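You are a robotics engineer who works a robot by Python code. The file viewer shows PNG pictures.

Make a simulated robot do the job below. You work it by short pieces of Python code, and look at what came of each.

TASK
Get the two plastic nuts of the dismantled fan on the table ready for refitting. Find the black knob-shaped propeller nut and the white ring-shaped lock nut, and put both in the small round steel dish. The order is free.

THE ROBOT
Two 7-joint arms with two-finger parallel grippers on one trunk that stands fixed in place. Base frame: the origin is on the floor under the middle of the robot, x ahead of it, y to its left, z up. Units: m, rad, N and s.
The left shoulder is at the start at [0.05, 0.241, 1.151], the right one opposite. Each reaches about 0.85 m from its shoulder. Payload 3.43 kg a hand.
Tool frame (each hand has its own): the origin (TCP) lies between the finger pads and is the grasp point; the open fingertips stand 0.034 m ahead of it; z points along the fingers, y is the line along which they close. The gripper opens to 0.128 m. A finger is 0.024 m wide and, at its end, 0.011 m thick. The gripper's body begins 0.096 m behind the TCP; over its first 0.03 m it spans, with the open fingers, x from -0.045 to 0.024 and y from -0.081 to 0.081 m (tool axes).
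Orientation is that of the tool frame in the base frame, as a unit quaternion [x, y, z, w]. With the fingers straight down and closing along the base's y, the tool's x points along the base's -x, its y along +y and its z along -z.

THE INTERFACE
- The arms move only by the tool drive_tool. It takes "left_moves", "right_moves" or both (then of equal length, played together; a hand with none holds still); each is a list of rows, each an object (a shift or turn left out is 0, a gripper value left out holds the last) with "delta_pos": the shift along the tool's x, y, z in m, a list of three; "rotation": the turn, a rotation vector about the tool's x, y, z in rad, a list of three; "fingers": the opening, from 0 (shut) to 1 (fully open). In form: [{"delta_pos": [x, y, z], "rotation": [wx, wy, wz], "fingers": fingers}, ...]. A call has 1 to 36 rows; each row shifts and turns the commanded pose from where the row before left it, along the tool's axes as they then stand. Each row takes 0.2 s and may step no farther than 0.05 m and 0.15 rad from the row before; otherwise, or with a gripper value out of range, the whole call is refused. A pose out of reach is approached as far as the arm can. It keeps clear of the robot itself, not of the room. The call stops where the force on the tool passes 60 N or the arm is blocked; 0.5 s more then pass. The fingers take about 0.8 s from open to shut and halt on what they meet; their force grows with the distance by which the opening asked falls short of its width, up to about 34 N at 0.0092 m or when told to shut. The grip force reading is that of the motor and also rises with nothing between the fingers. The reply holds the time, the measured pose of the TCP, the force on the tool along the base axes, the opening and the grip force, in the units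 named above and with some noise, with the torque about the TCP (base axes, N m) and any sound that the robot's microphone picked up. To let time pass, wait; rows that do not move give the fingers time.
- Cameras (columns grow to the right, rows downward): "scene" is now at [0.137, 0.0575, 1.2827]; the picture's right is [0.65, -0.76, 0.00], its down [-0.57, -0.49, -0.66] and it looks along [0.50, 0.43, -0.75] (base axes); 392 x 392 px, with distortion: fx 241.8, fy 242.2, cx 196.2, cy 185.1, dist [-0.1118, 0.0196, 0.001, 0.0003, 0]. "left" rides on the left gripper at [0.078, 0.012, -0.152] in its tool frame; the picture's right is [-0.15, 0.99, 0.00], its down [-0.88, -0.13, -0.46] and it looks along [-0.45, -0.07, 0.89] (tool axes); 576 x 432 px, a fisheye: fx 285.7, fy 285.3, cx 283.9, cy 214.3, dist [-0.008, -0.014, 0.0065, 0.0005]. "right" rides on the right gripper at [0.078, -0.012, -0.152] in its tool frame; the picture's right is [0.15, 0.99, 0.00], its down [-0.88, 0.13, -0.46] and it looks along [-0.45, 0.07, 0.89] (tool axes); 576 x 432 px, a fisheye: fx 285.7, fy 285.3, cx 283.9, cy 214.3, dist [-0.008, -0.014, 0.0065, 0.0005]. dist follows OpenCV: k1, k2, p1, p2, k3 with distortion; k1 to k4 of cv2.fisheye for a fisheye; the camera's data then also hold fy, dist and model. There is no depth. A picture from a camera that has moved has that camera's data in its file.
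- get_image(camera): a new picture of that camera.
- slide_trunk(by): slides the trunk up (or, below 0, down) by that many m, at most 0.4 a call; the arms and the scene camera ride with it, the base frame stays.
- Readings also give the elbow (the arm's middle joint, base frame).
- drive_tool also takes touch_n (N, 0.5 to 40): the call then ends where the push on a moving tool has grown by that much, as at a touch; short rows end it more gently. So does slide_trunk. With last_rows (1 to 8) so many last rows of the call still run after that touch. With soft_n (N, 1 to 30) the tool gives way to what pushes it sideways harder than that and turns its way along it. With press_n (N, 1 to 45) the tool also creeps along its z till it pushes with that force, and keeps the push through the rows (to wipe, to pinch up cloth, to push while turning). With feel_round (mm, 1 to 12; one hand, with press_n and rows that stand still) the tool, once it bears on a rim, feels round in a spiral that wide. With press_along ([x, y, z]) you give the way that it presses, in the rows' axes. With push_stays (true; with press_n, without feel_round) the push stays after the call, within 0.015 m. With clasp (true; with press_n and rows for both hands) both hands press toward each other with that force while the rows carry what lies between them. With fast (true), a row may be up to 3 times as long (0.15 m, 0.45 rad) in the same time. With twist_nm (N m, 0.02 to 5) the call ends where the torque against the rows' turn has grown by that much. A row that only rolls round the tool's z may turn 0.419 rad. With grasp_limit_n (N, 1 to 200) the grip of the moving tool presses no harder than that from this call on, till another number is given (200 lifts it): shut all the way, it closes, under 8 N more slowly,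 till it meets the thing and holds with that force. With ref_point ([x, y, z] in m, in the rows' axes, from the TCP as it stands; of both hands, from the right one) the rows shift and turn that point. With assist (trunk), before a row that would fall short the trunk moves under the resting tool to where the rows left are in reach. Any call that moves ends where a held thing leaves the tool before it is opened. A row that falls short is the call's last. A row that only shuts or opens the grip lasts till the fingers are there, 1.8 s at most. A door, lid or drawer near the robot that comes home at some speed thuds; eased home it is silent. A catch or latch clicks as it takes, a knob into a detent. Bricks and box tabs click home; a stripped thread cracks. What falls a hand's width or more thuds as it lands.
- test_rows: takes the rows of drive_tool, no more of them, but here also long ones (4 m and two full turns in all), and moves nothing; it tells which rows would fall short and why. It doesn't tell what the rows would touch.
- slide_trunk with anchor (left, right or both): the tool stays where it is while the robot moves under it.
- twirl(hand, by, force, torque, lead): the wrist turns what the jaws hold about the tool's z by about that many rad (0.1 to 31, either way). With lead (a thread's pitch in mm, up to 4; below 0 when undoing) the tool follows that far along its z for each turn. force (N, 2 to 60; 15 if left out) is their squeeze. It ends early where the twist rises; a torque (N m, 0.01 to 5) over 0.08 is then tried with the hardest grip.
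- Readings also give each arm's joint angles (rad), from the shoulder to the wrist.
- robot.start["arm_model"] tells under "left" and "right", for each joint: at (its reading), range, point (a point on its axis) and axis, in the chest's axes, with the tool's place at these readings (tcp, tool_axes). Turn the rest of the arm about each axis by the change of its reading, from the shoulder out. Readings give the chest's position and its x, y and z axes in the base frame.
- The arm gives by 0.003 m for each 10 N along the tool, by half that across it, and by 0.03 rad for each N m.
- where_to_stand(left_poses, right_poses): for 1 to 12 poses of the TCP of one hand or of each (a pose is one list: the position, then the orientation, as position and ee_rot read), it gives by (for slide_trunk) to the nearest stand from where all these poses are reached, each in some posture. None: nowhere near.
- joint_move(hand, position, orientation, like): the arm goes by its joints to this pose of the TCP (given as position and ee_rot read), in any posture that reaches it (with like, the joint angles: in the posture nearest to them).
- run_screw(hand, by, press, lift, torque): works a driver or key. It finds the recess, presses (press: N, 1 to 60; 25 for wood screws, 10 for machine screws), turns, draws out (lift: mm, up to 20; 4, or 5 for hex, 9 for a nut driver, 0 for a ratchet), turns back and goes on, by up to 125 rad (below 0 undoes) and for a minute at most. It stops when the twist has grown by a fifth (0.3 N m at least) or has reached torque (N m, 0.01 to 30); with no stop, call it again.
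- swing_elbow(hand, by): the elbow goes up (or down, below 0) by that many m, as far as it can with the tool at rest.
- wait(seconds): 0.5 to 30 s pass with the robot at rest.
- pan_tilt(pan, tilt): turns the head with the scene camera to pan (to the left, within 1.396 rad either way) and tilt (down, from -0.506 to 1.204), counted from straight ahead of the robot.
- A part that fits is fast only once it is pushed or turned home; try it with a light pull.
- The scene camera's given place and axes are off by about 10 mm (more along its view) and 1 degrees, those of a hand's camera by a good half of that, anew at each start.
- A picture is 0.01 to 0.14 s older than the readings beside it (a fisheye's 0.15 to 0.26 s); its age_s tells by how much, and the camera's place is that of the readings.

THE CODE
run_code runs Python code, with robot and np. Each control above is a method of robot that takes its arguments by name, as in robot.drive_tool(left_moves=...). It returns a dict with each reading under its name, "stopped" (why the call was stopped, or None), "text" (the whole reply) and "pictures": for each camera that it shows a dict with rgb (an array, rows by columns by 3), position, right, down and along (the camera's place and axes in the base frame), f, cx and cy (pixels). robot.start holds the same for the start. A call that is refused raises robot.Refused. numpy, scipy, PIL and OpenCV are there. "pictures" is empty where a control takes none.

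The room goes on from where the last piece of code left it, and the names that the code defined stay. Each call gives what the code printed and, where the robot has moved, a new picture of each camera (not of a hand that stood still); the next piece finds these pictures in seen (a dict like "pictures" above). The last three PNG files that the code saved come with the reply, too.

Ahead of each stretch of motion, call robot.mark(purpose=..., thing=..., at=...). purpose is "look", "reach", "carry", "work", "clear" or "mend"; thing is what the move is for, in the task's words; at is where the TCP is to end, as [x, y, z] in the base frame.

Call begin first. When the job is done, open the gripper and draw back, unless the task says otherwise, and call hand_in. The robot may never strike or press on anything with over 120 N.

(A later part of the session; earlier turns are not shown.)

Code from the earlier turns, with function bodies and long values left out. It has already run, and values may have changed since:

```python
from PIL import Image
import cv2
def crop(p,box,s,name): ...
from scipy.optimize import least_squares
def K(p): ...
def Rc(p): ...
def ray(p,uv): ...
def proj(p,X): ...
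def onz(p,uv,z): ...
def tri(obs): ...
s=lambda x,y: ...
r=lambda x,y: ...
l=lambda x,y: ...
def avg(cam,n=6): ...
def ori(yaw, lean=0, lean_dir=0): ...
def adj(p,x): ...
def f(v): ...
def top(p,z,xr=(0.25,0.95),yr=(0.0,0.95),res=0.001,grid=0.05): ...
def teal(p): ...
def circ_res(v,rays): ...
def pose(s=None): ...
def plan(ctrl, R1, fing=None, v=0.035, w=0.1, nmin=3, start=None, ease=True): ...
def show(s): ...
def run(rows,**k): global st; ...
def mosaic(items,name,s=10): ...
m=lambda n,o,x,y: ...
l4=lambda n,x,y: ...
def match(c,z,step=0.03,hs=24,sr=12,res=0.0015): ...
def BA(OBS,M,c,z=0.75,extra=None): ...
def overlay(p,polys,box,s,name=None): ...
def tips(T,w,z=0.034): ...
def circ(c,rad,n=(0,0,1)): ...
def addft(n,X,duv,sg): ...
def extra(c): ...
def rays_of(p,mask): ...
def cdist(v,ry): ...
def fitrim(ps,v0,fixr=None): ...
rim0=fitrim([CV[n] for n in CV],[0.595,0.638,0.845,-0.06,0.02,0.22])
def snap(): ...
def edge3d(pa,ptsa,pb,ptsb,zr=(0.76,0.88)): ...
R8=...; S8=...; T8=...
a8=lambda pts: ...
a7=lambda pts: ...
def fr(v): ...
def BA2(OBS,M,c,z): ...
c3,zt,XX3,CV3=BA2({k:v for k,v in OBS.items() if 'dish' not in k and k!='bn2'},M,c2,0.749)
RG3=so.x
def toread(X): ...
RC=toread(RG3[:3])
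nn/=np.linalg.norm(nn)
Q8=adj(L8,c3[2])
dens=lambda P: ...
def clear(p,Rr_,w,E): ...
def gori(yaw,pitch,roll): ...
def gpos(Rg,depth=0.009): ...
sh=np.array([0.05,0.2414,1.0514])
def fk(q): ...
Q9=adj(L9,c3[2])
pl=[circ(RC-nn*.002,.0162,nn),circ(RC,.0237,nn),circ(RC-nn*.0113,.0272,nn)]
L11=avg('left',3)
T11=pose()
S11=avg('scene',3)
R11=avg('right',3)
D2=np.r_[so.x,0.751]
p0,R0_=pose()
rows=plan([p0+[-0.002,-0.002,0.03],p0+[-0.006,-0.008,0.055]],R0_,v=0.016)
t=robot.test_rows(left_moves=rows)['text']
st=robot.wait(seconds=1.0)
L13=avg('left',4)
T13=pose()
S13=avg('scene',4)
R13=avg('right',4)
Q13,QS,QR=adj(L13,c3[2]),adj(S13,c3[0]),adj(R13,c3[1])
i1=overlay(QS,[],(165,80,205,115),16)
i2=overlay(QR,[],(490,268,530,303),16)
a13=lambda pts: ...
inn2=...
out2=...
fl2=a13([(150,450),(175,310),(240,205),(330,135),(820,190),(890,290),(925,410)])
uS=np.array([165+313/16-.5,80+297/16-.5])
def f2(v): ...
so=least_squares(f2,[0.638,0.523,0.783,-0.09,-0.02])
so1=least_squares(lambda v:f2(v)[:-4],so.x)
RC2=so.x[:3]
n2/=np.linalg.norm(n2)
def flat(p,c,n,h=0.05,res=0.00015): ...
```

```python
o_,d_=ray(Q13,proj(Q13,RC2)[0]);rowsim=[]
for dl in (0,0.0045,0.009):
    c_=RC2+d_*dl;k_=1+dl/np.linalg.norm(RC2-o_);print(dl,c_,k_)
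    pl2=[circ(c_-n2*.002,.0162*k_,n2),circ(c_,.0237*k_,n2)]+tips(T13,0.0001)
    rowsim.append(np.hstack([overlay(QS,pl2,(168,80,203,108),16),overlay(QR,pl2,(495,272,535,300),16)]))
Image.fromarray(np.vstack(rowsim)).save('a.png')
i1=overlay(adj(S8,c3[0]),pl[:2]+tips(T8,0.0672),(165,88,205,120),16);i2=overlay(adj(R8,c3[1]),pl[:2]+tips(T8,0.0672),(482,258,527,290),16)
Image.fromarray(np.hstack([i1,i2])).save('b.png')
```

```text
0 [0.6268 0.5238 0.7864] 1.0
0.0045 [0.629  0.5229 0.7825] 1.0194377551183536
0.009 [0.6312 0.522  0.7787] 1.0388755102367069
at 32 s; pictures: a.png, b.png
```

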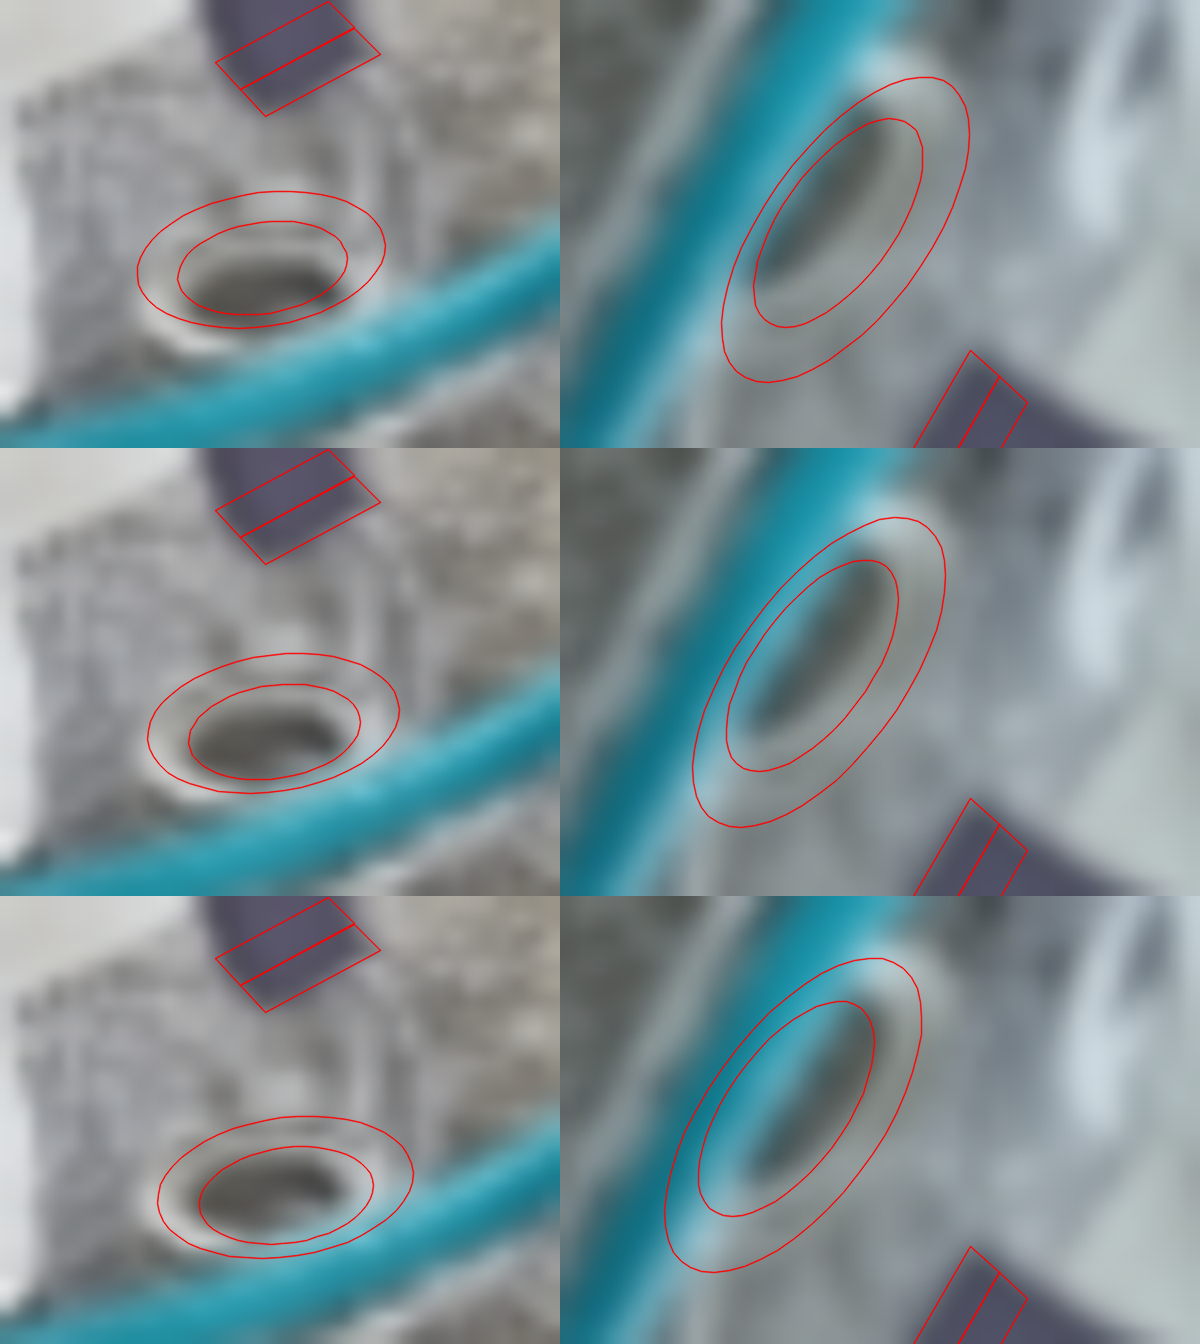

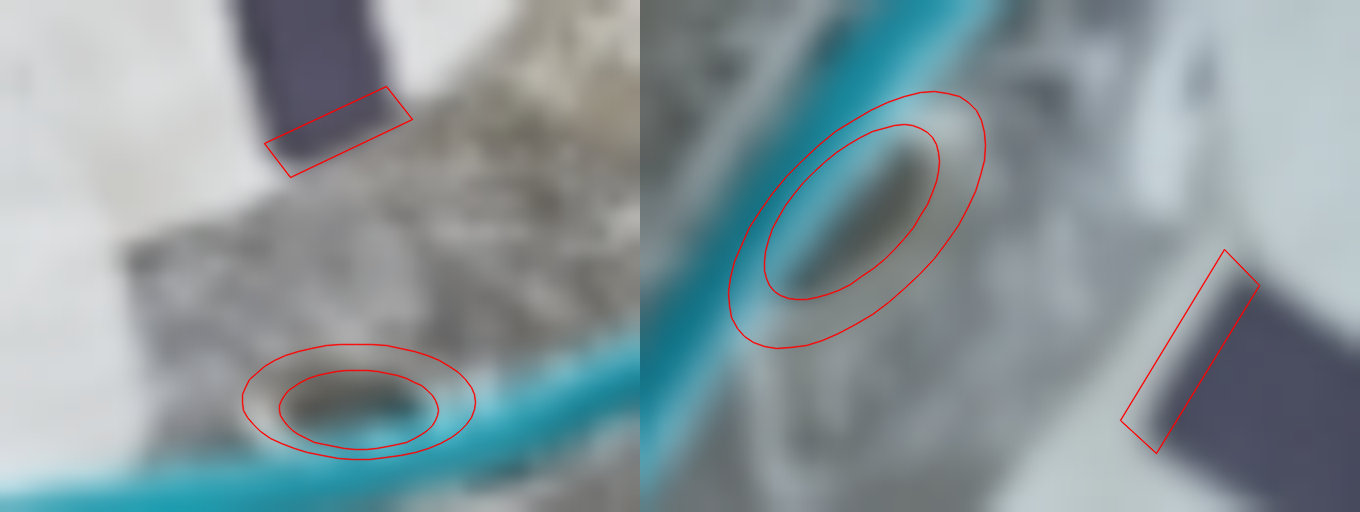

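```python
RC=RC2+d_*0.0055;nn=np.array([-0.10,-0.003,1]);nn/=np.linalg.norm(nn);print(RC)
pl=[circ(RC-nn*.002,.0166,nn),circ(RC,.0243,nn),circ(RC-nn*.0116,.0278,nn)]
eb=np.array([onz(Q13,uv,z) for uv,z in zip([(147,97),(160,109),(220,114),(280,121),(330,124),(386,124)],[.816,.82,.82,.818,.817,.818])]);EB=dens(eb);print(eb)
for yaw in (-0.25,-0.33,-0.4,-0.48):
  for dr in (0,0.02):
    for pitch in (0.19,0.22,0.25,0.28):
        roll=dr-(np.array([-np.sin(yaw),np.cos(yaw),0])@nn)
        Rg=gori(yaw,pitch,roll);p=gpos(Rg,0.0115);w=np.linalg.norm(p-Rg.apply([0,0,.236])-sh+[0,0,0.059])
        if w>0.602: continue
        t=robot.test_rows(left_moves=plan([p+[0,0,0.02],p],Rg,v=0.015))['text']
        print(yaw,round(roll,3),pitch,'wrist %.3f near %.3f tilt %.3f relpitch %.3f'%(w,clear(p,Rg,0.065,EB),Rg.apply([0,1,0])@nn,Rg.apply([1,0,0])@nn),t[:125].replace('\n',' '))
```

```text
[0.6295 0.5227 0.7817]
[[0.525  0.4857 0.816 ]
 [0.5363 0.4888 0.82  ]
 [0.5624 0.5164 0.82  ]
 [0.5887 0.5436 0.818 ]
 [0.6086 0.57   0.817 ]
 [0.6283 0.605  0.818 ]]
-0.25 0.028 0.22 wrist 0.598 near 0.004 tilt -0.000 relpitch -0.124 left hand would fall short: row 6 (row 6: joint 1, 2, 5 at its end (1 is at the shoulder); short by 0.005 m and 0.017 rad; an
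-0.25 0.028 0.25 wrist 0.592 near 0.002 tilt -0.000 relpitch -0.154 every row is in reach
-0.25 0.028 0.28 wrist 0.586 near 0.001 tilt -0.000 relpitch -0.183 every row is in reach
-0.25 0.048 0.19 wrist 0.600 near 0.006 tilt 0.020 relpitch -0.094 left hand would fall short: row 5 (row 5: joint 1, 2 at its end (1 is at the shoulder); short by 0.004 m and 0.017 rad; anoth
-0.25 0.048 0.22 wrist 0.594 near 0.004 tilt 0.020 relpitch -0.124 every row is in reach
-0.25 0.048 0.25 wrist 0.588 near 0.003 tilt 0.020 relpitch -0.154 every row is in reach
-0.25 0.048 0.28 wrist 0.583 near 0.002 tilt 0.020 relpitch -0.183 every row is in reach
-0.33 0.035 0.22 wrist 0.599 near 0.008 tilt -0.000 relpitch -0.126 left hand would fall short: row 6 (row 6: joint 1, 2, 5 at its end (1 is at the shoulder); short by 0.006 m and 0.017 rad; an
-0.33 0.035 0.25 wrist 0.594 near 0.006 tilt -0.000 relpitch -0.156 every row is in reach
-0.33 0.035 0.28 wrist 0.589 near 0.005 tilt -0.000 relpitch -0.186 every row is in reach
-0.33 0.055 0.19 wrist 0.601 near 0.009 tilt 0.020 relpitch -0.097 left hand would fall short: row 5 (row 5: joint 1, 2, 5 at its end (1 is at the shoulder); short by 0.007 m and 0.017 rad; an
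-0.33 0.055 0.22 wrist 0.595 near 0.008 tilt 0.020 relpitch -0.126 every row is in reach
-0.33 0.055 0.25 wrist 0.590 near 0.007 tilt 0.020 relpitch -0.156 every row is in reach
-0.33 0.055 0.28 wrist 0.585 near 0.005 tilt 0.020 relpitch -0.186 every row is in reach
-0.4 0.041 0.22 wrist 0.601 near 0.011 tilt -0.000 relpitch -0.129 left hand would fall short: row 5 (row 5: joint 1, 2, 5 at its end (1 is at the shoulder); short by 0.006 m and 0.017 rad; an
-0.4 0.041 0.25 wrist 0.596 near 0.010 tilt -0.000 relpitch -0.159 every row is in reach
-0.4 0.041 0.28 wrist 0.591 near 0.008 tilt -0.000 relpitch -0.188 every row is in reach
-0.4 0.061 0.19 wrist 0.601 near 0.013 tilt 0.020 relpitch -0.099 left hand would fall short: row 5 (row 5: joint 1, 2, 5 at its end (1 is at the shoulder); short by 0.007 m and 0.017 rad; an
-0.4 0.061 0.22 wrist 0.597 near 0.011 tilt 0.020 relpitch -0.129 every row is in reach
-0.4 0.061 0.25 wrist 0.592 near 0.010 tilt 0.020 relpitch -0.159 every row is in reach
-0.4 0.061 0.28 wrist 0.587 near 0.008 tilt 0.020 relpitch -0.188 every row is in reach
-0.48 0.049 0.25 wrist 0.598 near 0.013 tilt -0.000 relpitch -0.162 left hand would fall short: row 6 (row 6: joint 1, 2, 5 at its end (1 is at the shoulder); short by 0.006 m and 0.017 rad; an
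-0.48 0.049 0.28 wrist 0.594 near 0.012 tilt -0.000 relpitch -0.192 every row is in reach
-0.48 0.069 0.22 wrist 0.598 near 0.015 tilt 0.020 relpitch -0.133 left hand would fall short: row 6 (row 6: joint 1, 2, 5 at its end (1 is at the shoulder); short by 0.006 m and 0.017 rad; an
-0.48 0.069 0.25 wrist 0.594 near 0.014 tilt 0.020 relpitch -0.162 every row is in reach
-0.48 0.069 0.28 wrist 0.590 near 0.012 tilt 0.020 relpitch -0.192 every row is in reach
at 32 s; pictures: scene
```

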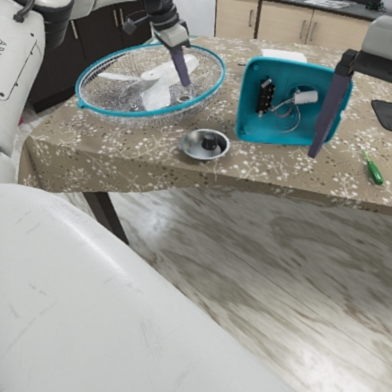

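```python
Rg=gori(-0.39,0.235,0.058);G=gpos(Rg,0.0115);print(G)
rows=plan([G+[0,0,0.022]],Rg,v=0.012)
for row in rows: row['fingers']=0.51
t=robot.test_rows(left_moves=rows)['text'];print(t)
robot.mark(purpose='mend',thing='white ring-shaped lock nut',at=G.tolist())
run(rows)
L14=avg('left',3);T14=pose();S14=avg('scene',3);R14=avg('right',3)
w=st['left_grip_width']
overlay(adj(L14,c3[2]),pl+tips(T14,w)+tips((G,Rg),w),(190,110,380,240),7,'a.png')
Image.fromarray(np.hstack([overlay(adj(S14,c3[0]),pl[:2]+tips(T14,w),(163,75,208,112),16),overlay(adj(R14,c3[1]),pl[:2]+tips(T14,w),(490,268,535,305),16)])).save('b.png')
print(T14[1].inv().apply(L14['position']-T14[0]))
```

```text
[0.6226 0.5239 0.8033]
every row is in reach
None {'time': 33.5, 'left_position': [0.6237, 0.5236, 0.8261], 'left_ee_rot': [0.195, 0.973, 0.003, 0.122], 'left_ft_force': [-0.9, 0.6, 0.1], 'left_ft_torque': [-0.01, 0.04, -0.01], 'left_grip_width': 0.0656, 'left_grip_force': 0.1, 'left_joint angles': [-1.168, 2.489, 0.459, 0.56, 2.59, -1.243, -0.761], 'left_elbow': [0.2861, 0.4236, 1.0731], 'chest position': [-0.0002, -0.0003, 0.9919]}
left joints allow a turn about the tool's z of: [2.269, -3.84]
[ 0.0772  0.0121 -0.1518]
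at 34 s; pictures: scene, left, a.png, b.png
```

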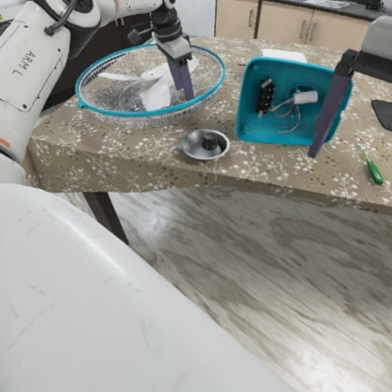

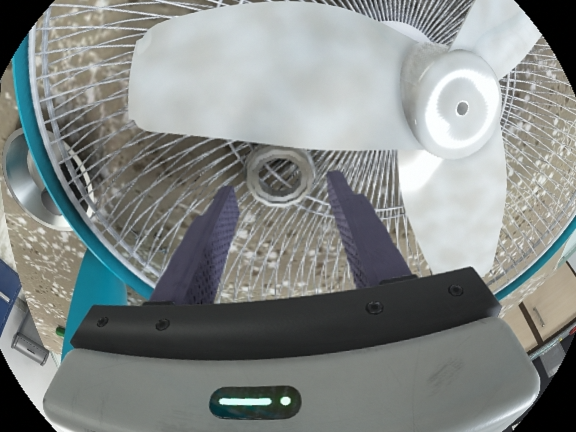

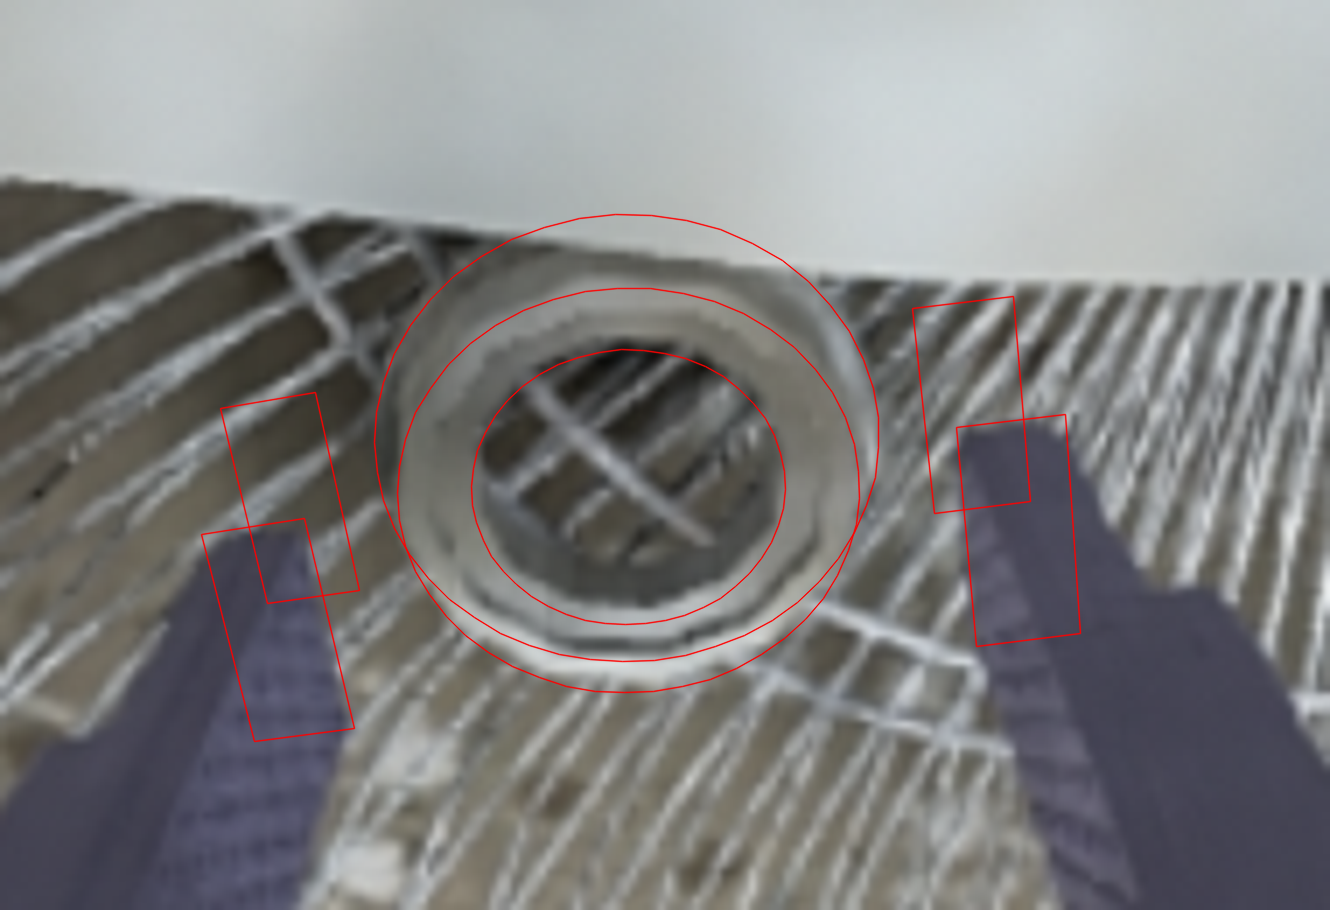

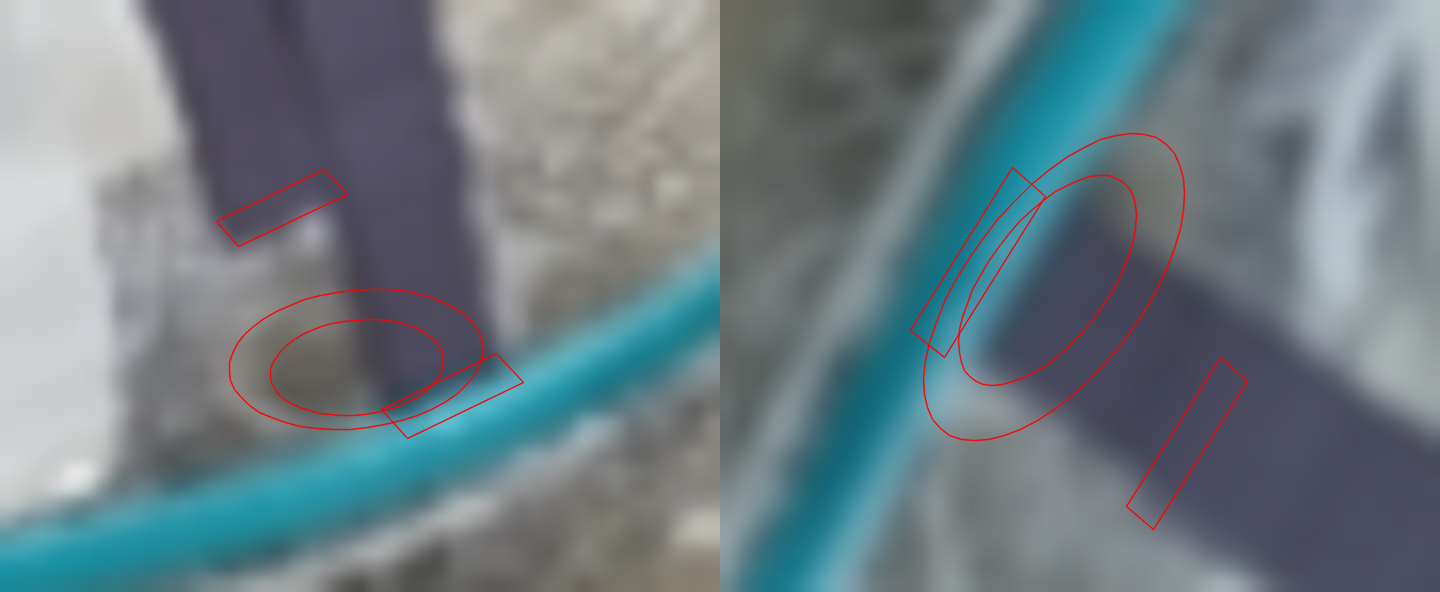

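```python
rows=plan([G+[0.0005,0,-0.0005]],pose()[1],nmin=8)
t=robot.test_rows(left_moves=rows)['text'];print(t)
if 'every row' in t:
    run(rows,touch_n=2.0)
    L15=avg('left',3);T15=pose();S15=avg('scene',3);R15=avg('right',3)
    overlay(adj(L15,c3[2]),pl+tips(T15,w),(190,120,380,250),7,'a.png')
    print(T15[1].inv().apply(L15['position']-T15[0]))
    print('rim before',fitrim([adj(S14,c3[0]),adj(R14,c3[1]),adj(L14,c3[2])],[0.5974,0.6303,0.8446,-0.0861,-0.0046,0.2226],0.2226))
    print('rim now',fitrim([adj(S15,c3[0]),adj(R15,c3[1]),adj(L15,c3[2])],[0.5974,0.6303,0.8446,-0.0861,-0.0046,0.2226],0.2226))
```

```text
every row is in reach
None {'time': 35.4, 'left_position': [0.6238, 0.524, 0.8026], 'left_ee_rot': [0.195, 0.973, 0.003, 0.121], 'left_ft_force': [0.5, -0.1, 0.5], 'left_ft_torque': [0.02, -0.05, 0.0], 'left_grip_width': 0.0656, 'left_grip_force': 0.1, 'left_joint angles': [-1.171, 2.539, 0.22, 0.588, 2.841, -1.161, -0.827], 'left_elbow': [0.294, 0.4153, 1.0757], 'chest position': [-0.0003, -0.0004, 0.9918]}
left joints allow a turn about the tool's z of: [2.094, -3.84]
[ 0.0776  0.0109 -0.1531]
rim before [ 0.5985  0.6312  0.8426 -0.0865  0.0031  0.2226]
rim now [ 0.5977  0.6276  0.8444 -0.0823 -0.0245  0.2226]
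at 36 s; pictures: scene, left, a.png
```

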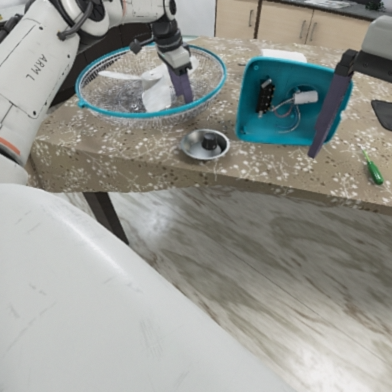

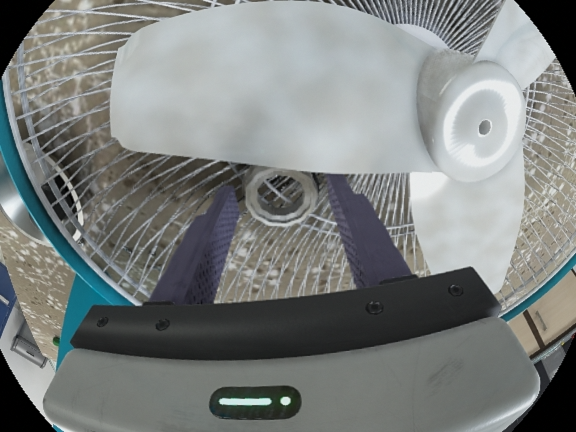

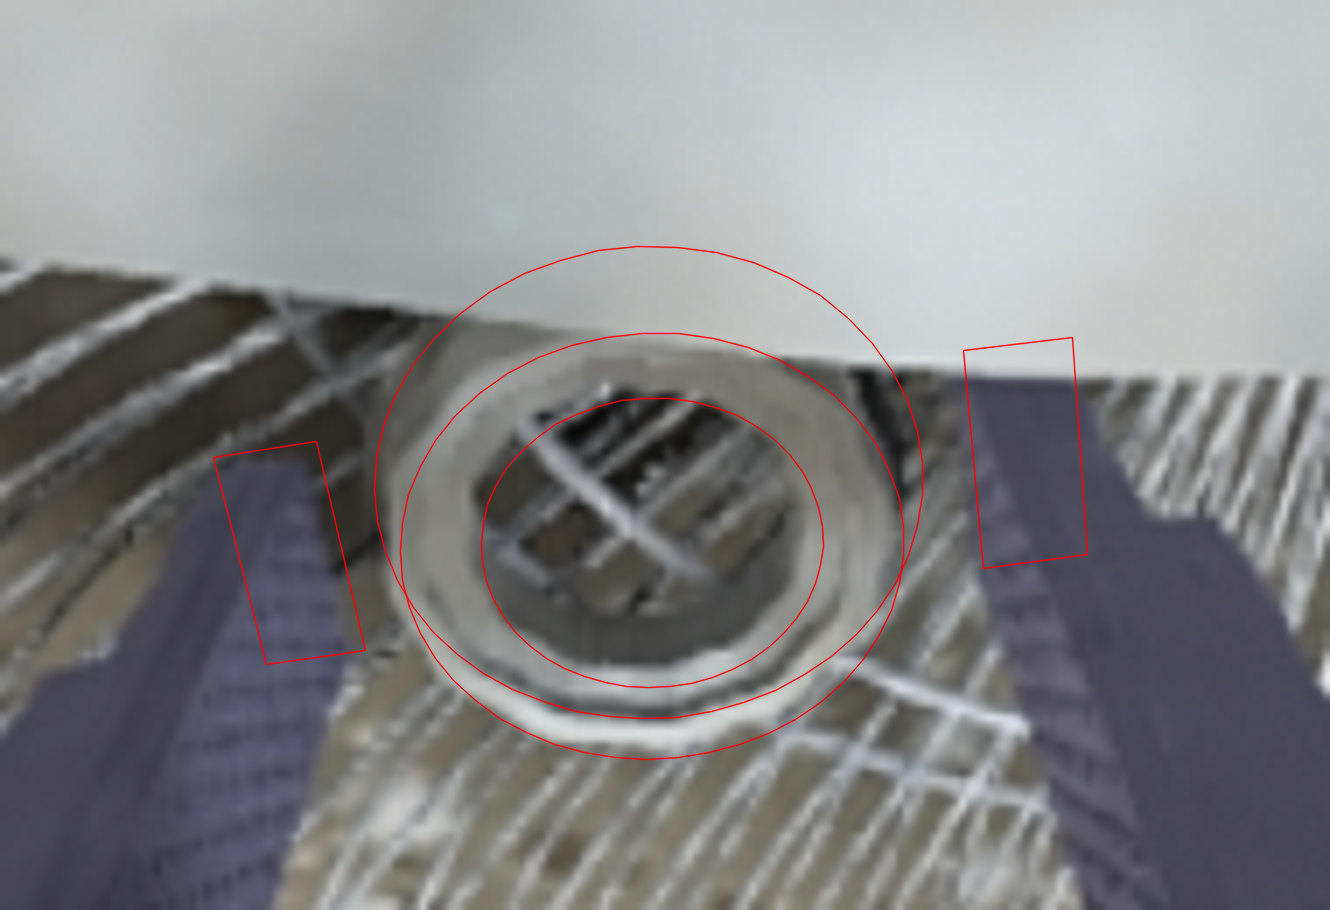

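```python
run([{'fingers':0.0}],grasp_limit_n=12)
L16=avg('left',2);T16=pose()
st=robot.wait(seconds=0.8);show(st)
L17=avg('left',2)
w=st['left_grip_width']
Image.fromarray(np.vstack([overlay(adj(p,c3[2]),tips(T16,w),(200,150,370,245),7) for p in (L16,L17)])).save('a.png')
```

```text
None {'time': 37.2, 'left_position': [0.6238, 0.5245, 0.8024], 'left_ee_rot': [0.196, 0.973, 0.005, 0.122], 'left_ft_force': [0.3, 1.1, 0.0], 'left_ft_torque': [-0.01, -0.03, 0.02], 'left_grip_width': 0.051, 'left_grip_force': 9.4, 'left_joint angles': [-1.166, 2.538, 0.22, 0.599, 2.836, -1.152, -0.826], 'left_elbow': [0.2913, 0.4147, 1.0777], 'chest position': [-0.0003, -0.0003, 0.9918]}
left joints allow a turn about the tool's z of: [2.094, -3.84]
None {'time': 38.0, 'left_position': [0.624, 0.5243, 0.8024], 'left_ee_rot': [0.196, 0.973, 0.005, 0.122], 'left_ft_force': [0.6, -0.7, 0.0], 'left_ft_torque': [-0.03, -0.01, 0.01], 'left_grip_width': 0.051, 'left_grip_force': 9.6, 'left_joint angles': [-1.166, 2.538, 0.22, 0.599, 2.836, -1.152, -0.826], 'left_elbow': [0.2913, 0.4147, 1.0777], 'chest position': [-0.0003, -0.0004, 0.9918]}
at 38 s; pictures: scene, left, a.png
```

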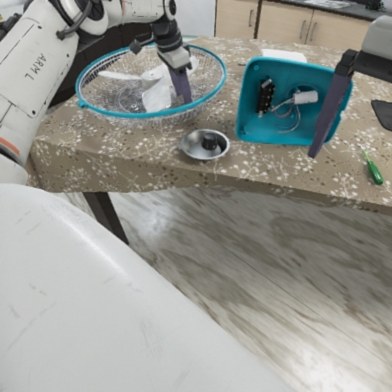

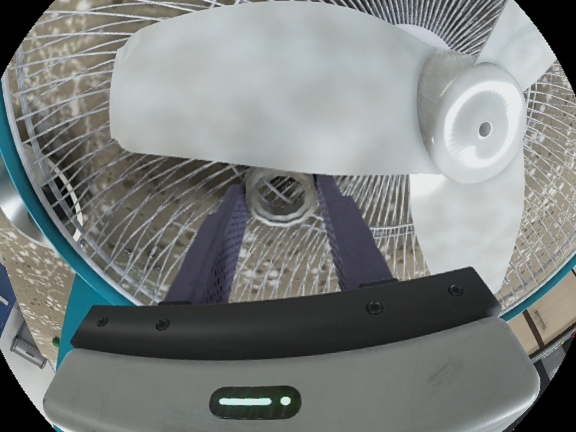

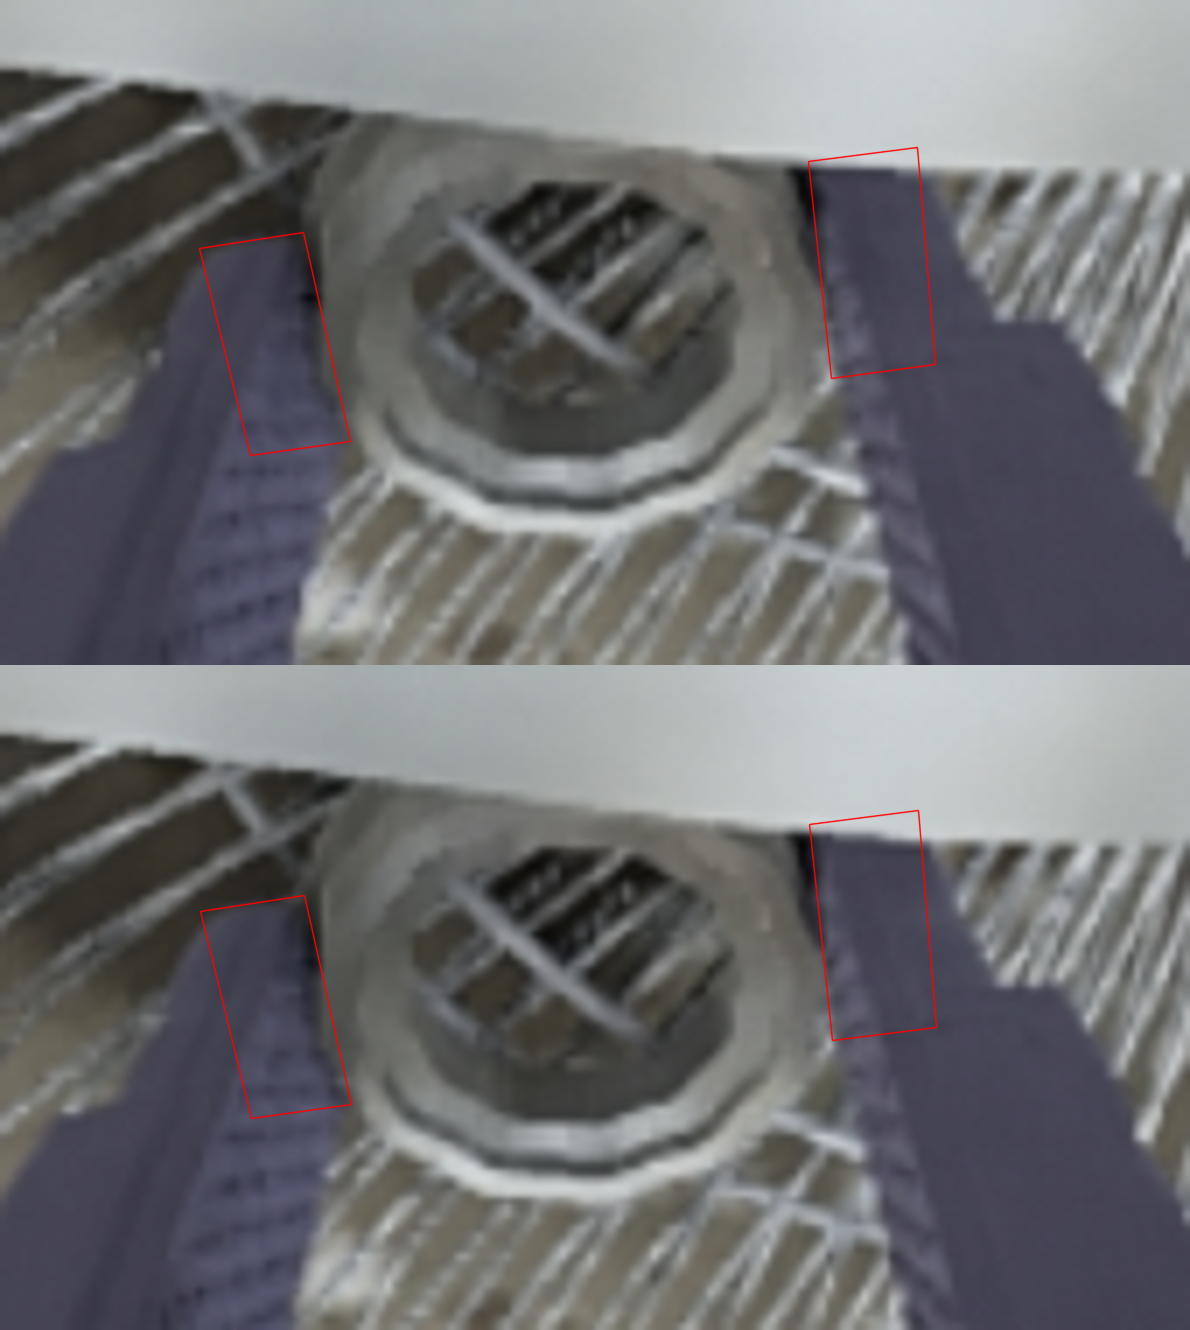

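```python
p0,R0_=pose()
rows=plan([p0+[0.0,-0.003,0.03],p0+[0.0,-0.018,0.07]],R0_,v=0.014)
t=robot.test_rows(left_moves=rows)['text'];print(t)
robot.mark(purpose='carry',thing='white ring-shaped lock nut',at=[0.479,0.340,0.806])
if 'every row' in t:
    run(rows)
    L18=avg('left',3);T18=pose();S18=avg('scene',3);R18=avg('right',3)
    w=st['left_grip_width']
    Image.fromarray(np.vstack([overlay(adj(p,c3[2]),[],(200,140,370,235),7) for p in (L17,L18)])).save('a.png')
    inhand=[T16[1].inv().apply(P-[0,0,0.003]-T16[0]) for P in pl]
    now=[T18[0]+T18[1].apply(P) for P in inhand]
    u,v=np.round(proj(adj(S18,c3[0]),now[0].mean(0))[0]).astype(int);i1=overlay(adj(S18,c3[0]),[],(u-22,v-22,u+22,v+22),16)
    u,v=np.round(proj(adj(R18,c3[1]),now[0].mean(0))[0]).astype(int);i2=overlay(adj(R18,c3[1]),[],(u-22,v-22,u+22,v+22),16)
    Image.fromarray(np.hstack([i1,i2])).save('b.png')
```

```text
every row is in reach
None {'time': 40.0, 'left_position': [0.6232, 0.5075, 0.8732], 'left_ee_rot': [0.196, 0.973, 0.005, 0.122], 'left_ft_force': [0.8, 0.7, 0.0], 'left_ft_torque': [-0.04, -0.01, 0.0], 'left_grip_width': 0.051, 'left_grip_force': 9.7, 'left_joint angles': [-1.058, 2.525, 0.401, 0.597, 2.608, -1.295, -0.719], 'left_elbow': [0.2839, 0.4151, 1.101], 'chest position': [-0.0003, -0.0004, 0.9915]}
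left joints allow a turn about the tool's z of: [2.269, -3.665]
at 40 s; pictures: scene, left, a.png, b.png
```

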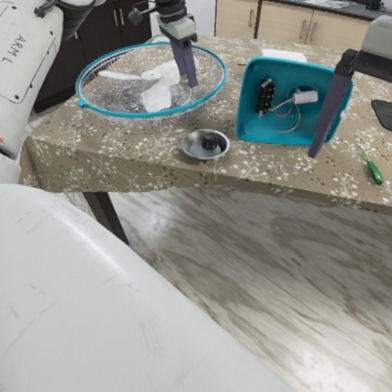

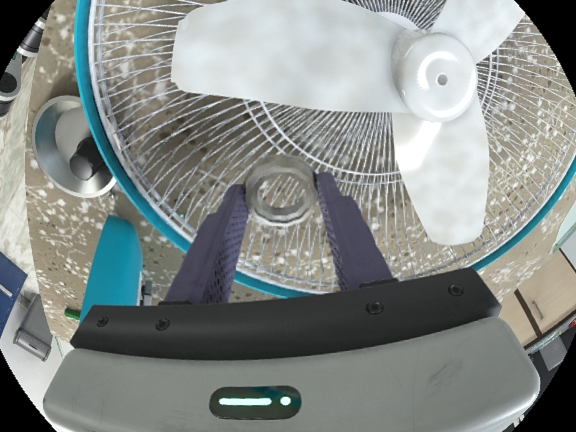

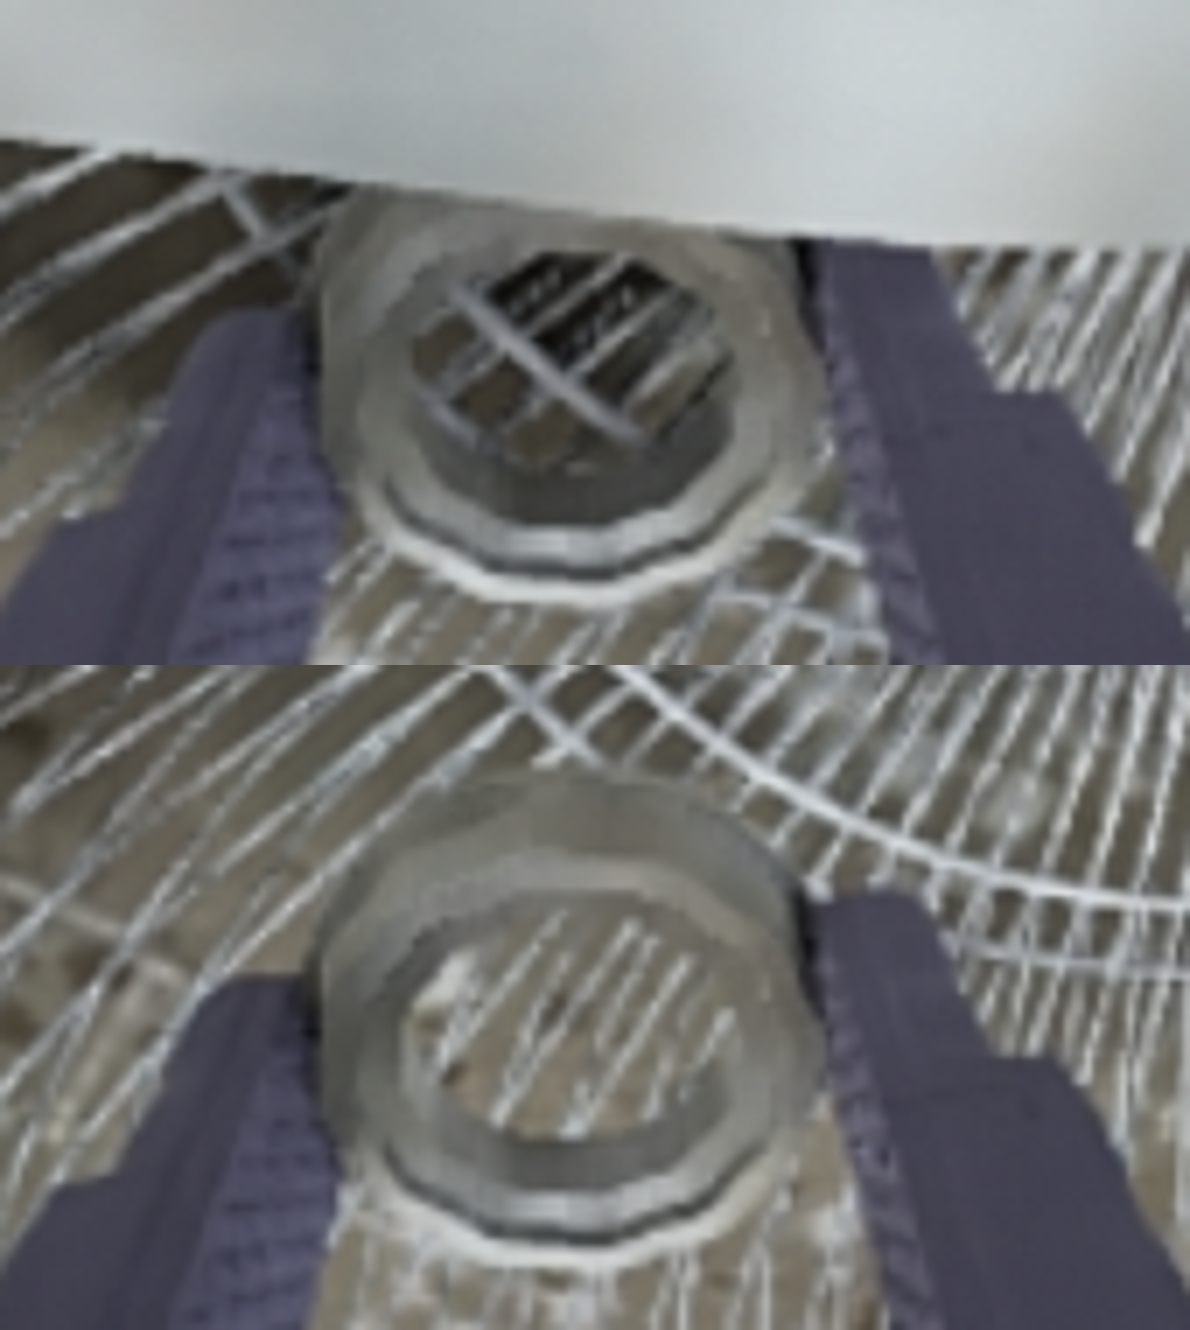

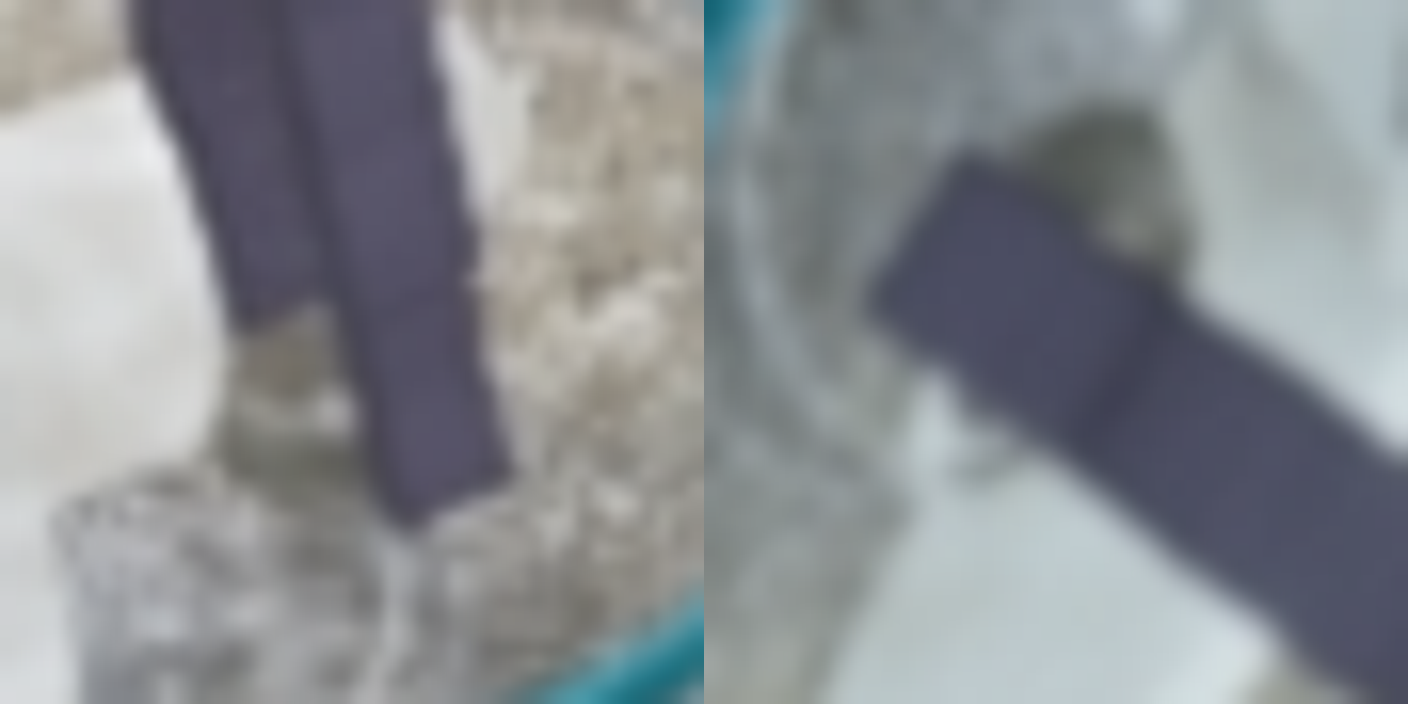

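```python
Rp=gori(0.05,-0.10,0.0)
E=np.array([0.478,0.339,0.792])-Rp.apply([0,0,.034])
rows=plan([[0.615,0.50,0.94],[0.54,0.45,0.95],[0.49,0.37,0.95],[0.48,0.337,0.91],E],Rp,v=0.03,w=0.06)
print(plan.pts);t=robot.test_rows(left_moves=rows)['text'];print(t)
if 'every row' in t:
    run(rows)
    L19=avg('left',3);T19=pose();S19=avg('scene',3);R19=avg('right',3)
    KT=np.array([0.525,0.3422,0.7817])
    dish=[circ(D2,0.039),circ(D2+[0,0,0.021],0.06),circ(KT,0.0155)]
    now=[T19[0]+T19[1].apply(P) for P in inhand]
    overlay(adj(L19,c3[2]),dish+now[1:]+tips(T19,0.051),(170,90,400,300),5,'a.png')
    i1=overlay(adj(S19,c3[0]),tips(T19,0.051),(170,105,240,175),10);i2=overlay(adj(R19,c3[1]),tips(T19,0.051),(440,183,510,253),10)
    Image.fromarray(np.hstack([i1,i2])).save('b.png')
    print(T19[1].inv().apply(L19['position']-T19[0]))
```

```text
[[0.6217 0.5063 0.8814]
 [0.6173 0.5028 0.8941]
 [0.608  0.4954 0.9085]
 [0.5938 0.4834 0.9213]
 [0.5764 0.4674 0.9306]
 [0.5573 0.448  0.936 ]
 [0.5381 0.4265 0.9373]
 [0.5199 0.4037 0.9338]
 [0.5041 0.3813 0.9245]
 [0.4923 0.3621 0.9087]
 [0.4853 0.349  0.888 ]
 [0.4823 0.3423 0.8667]
 [0.4814 0.3397 0.8482]
 [0.4813 0.3391 0.8343]
 [0.4814 0.3392 0.8258]]
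every row is in reach
None {'time': 43.5, 'left_position': [0.479, 0.3382, 0.8228], 'left_ee_rot': [-0.023, 0.999, -0.003, -0.05], 'left_ft_force': [-0.5, -0.3, -0.5], 'left_ft_torque': [0.0, -0.02, 0.0], 'left_grip_width': 0.051, 'left_grip_force': 9.7, 'left_joint angles': [-0.817, 2.4, 0.606, 1.525, 2.199, -1.34, 0.452], 'left_elbow': [0.2348, 0.4421, 1.141], 'chest position': [-0.0003, -0.0005, 0.992]}
left joints allow a turn about the tool's z of: [3.491, -2.618]
[ 0.0773  0.0107 -0.1552]
at 43 s; pictures: scene, left, a.png, b.png
```

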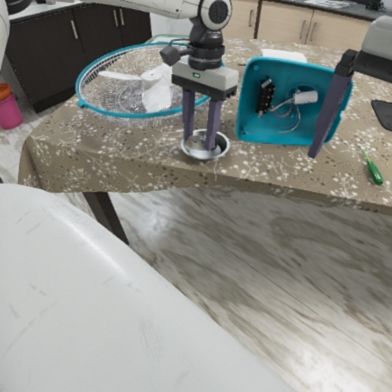

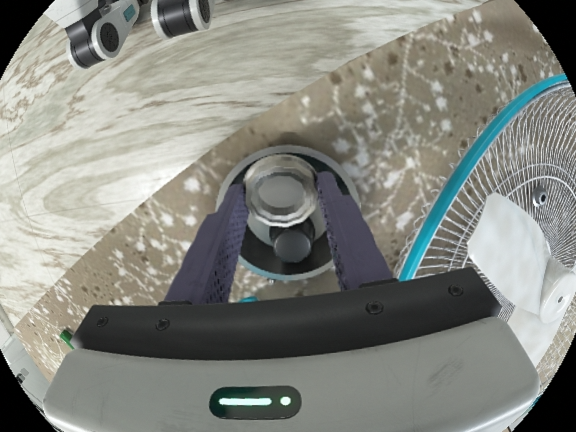

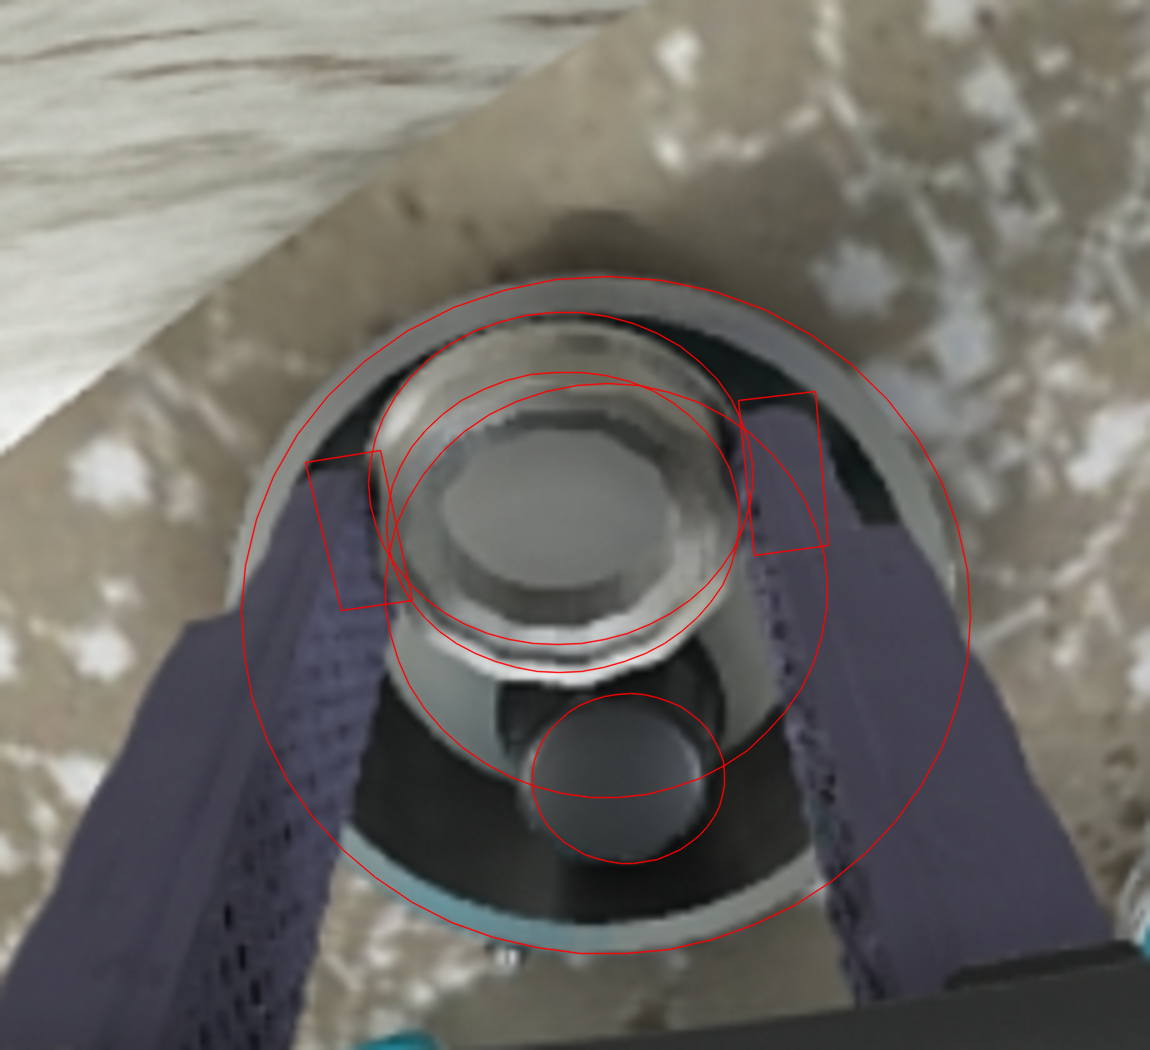

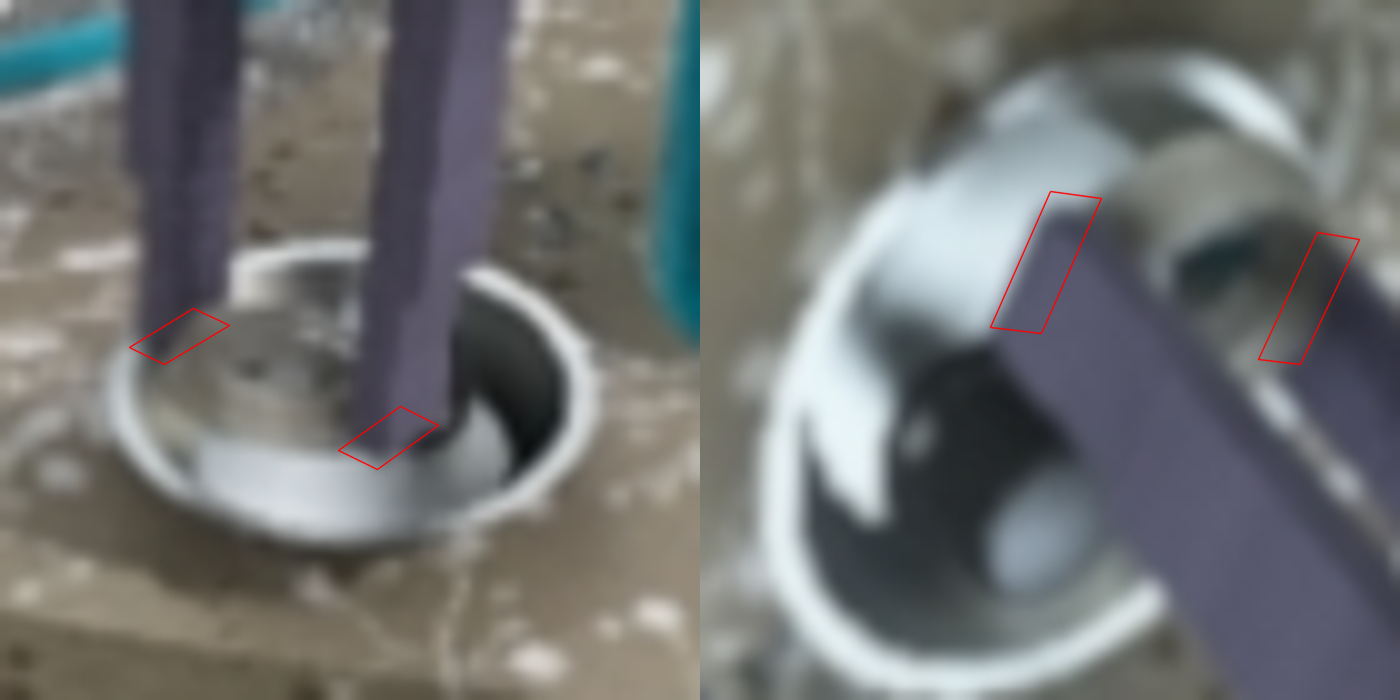

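```python
gi=robot.get_image(camera='left');print([k for k in gi])
Rnow=pose()[1];pn=L19['position']-Rnow.apply([0.078,0.012,-0.152]);print(pn,gi.get('left_position'))
if 'left_position' in gi: pn,Rnow=pose(gi)
Rp=gori(0.05,-0.18,0.0)
E=np.array([0.478,0.339,0.7715])-Rp.apply([0,0,.034])
rows=plan([E],Rp,nmin=6,start=(pn,Rnow))
t=robot.test_rows(left_moves=rows)['text'];print(t,E)
robot.mark(purpose='carry',thing='white ring-shaped lock nut',at=E.tolist())
if 'every row' in t:
    run(rows,touch_n=2.0)
    L20=avg('left',3);T20=pose();S20=avg('scene',3);R20=avg('right',3)
    now=[T20[0]+T20[1].apply(P) for P in inhand];print(now[2].mean(0),now[2].min(0),now[2].max(0))
    overlay(adj(L20,c3[2]),dish[1:],(170,90,400,310),5,'a.png')
    i1=overlay(adj(S20,c3[0]),[],(170,105,240,175),10);i2=overlay(adj(R20,c3[1]),[],(440,183,510,253),10)
    Image.fromarray(np.hstack([i1,i2])).save('b.png')
```

```text
['stopped', 'text', 'taken', 'pictures']
[0.48   0.3369 0.8259] None
every row is in reach [0.4841 0.3393 0.805 ]
None {'time': 45.1, 'left_position': [0.4847, 0.3398, 0.8044], 'left_ee_rot': [-0.026, 0.996, 0.001, -0.091], 'left_ft_force': [0.2, -1.1, 1.7], 'left_ft_torque': [0.04, 0.04, 0.01], 'left_grip_width': 0.051, 'left_grip_force': 9.9, 'left_joint angles': [-0.916, 2.452, 0.614, 1.414, 2.243, -1.386, 0.405], 'left_elbow': [0.2543, 0.4289, 1.1282], 'chest position': [-0.0004, -0.0005, 0.992]}
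left joints allow a turn about the tool's z of: [3.491, -2.618]
[0.4766 0.3391 0.7694] [0.4505 0.3108 0.7604] [0.5031 0.3663 0.7783]
at 46 s; pictures: scene, left, a.png, b.png
```

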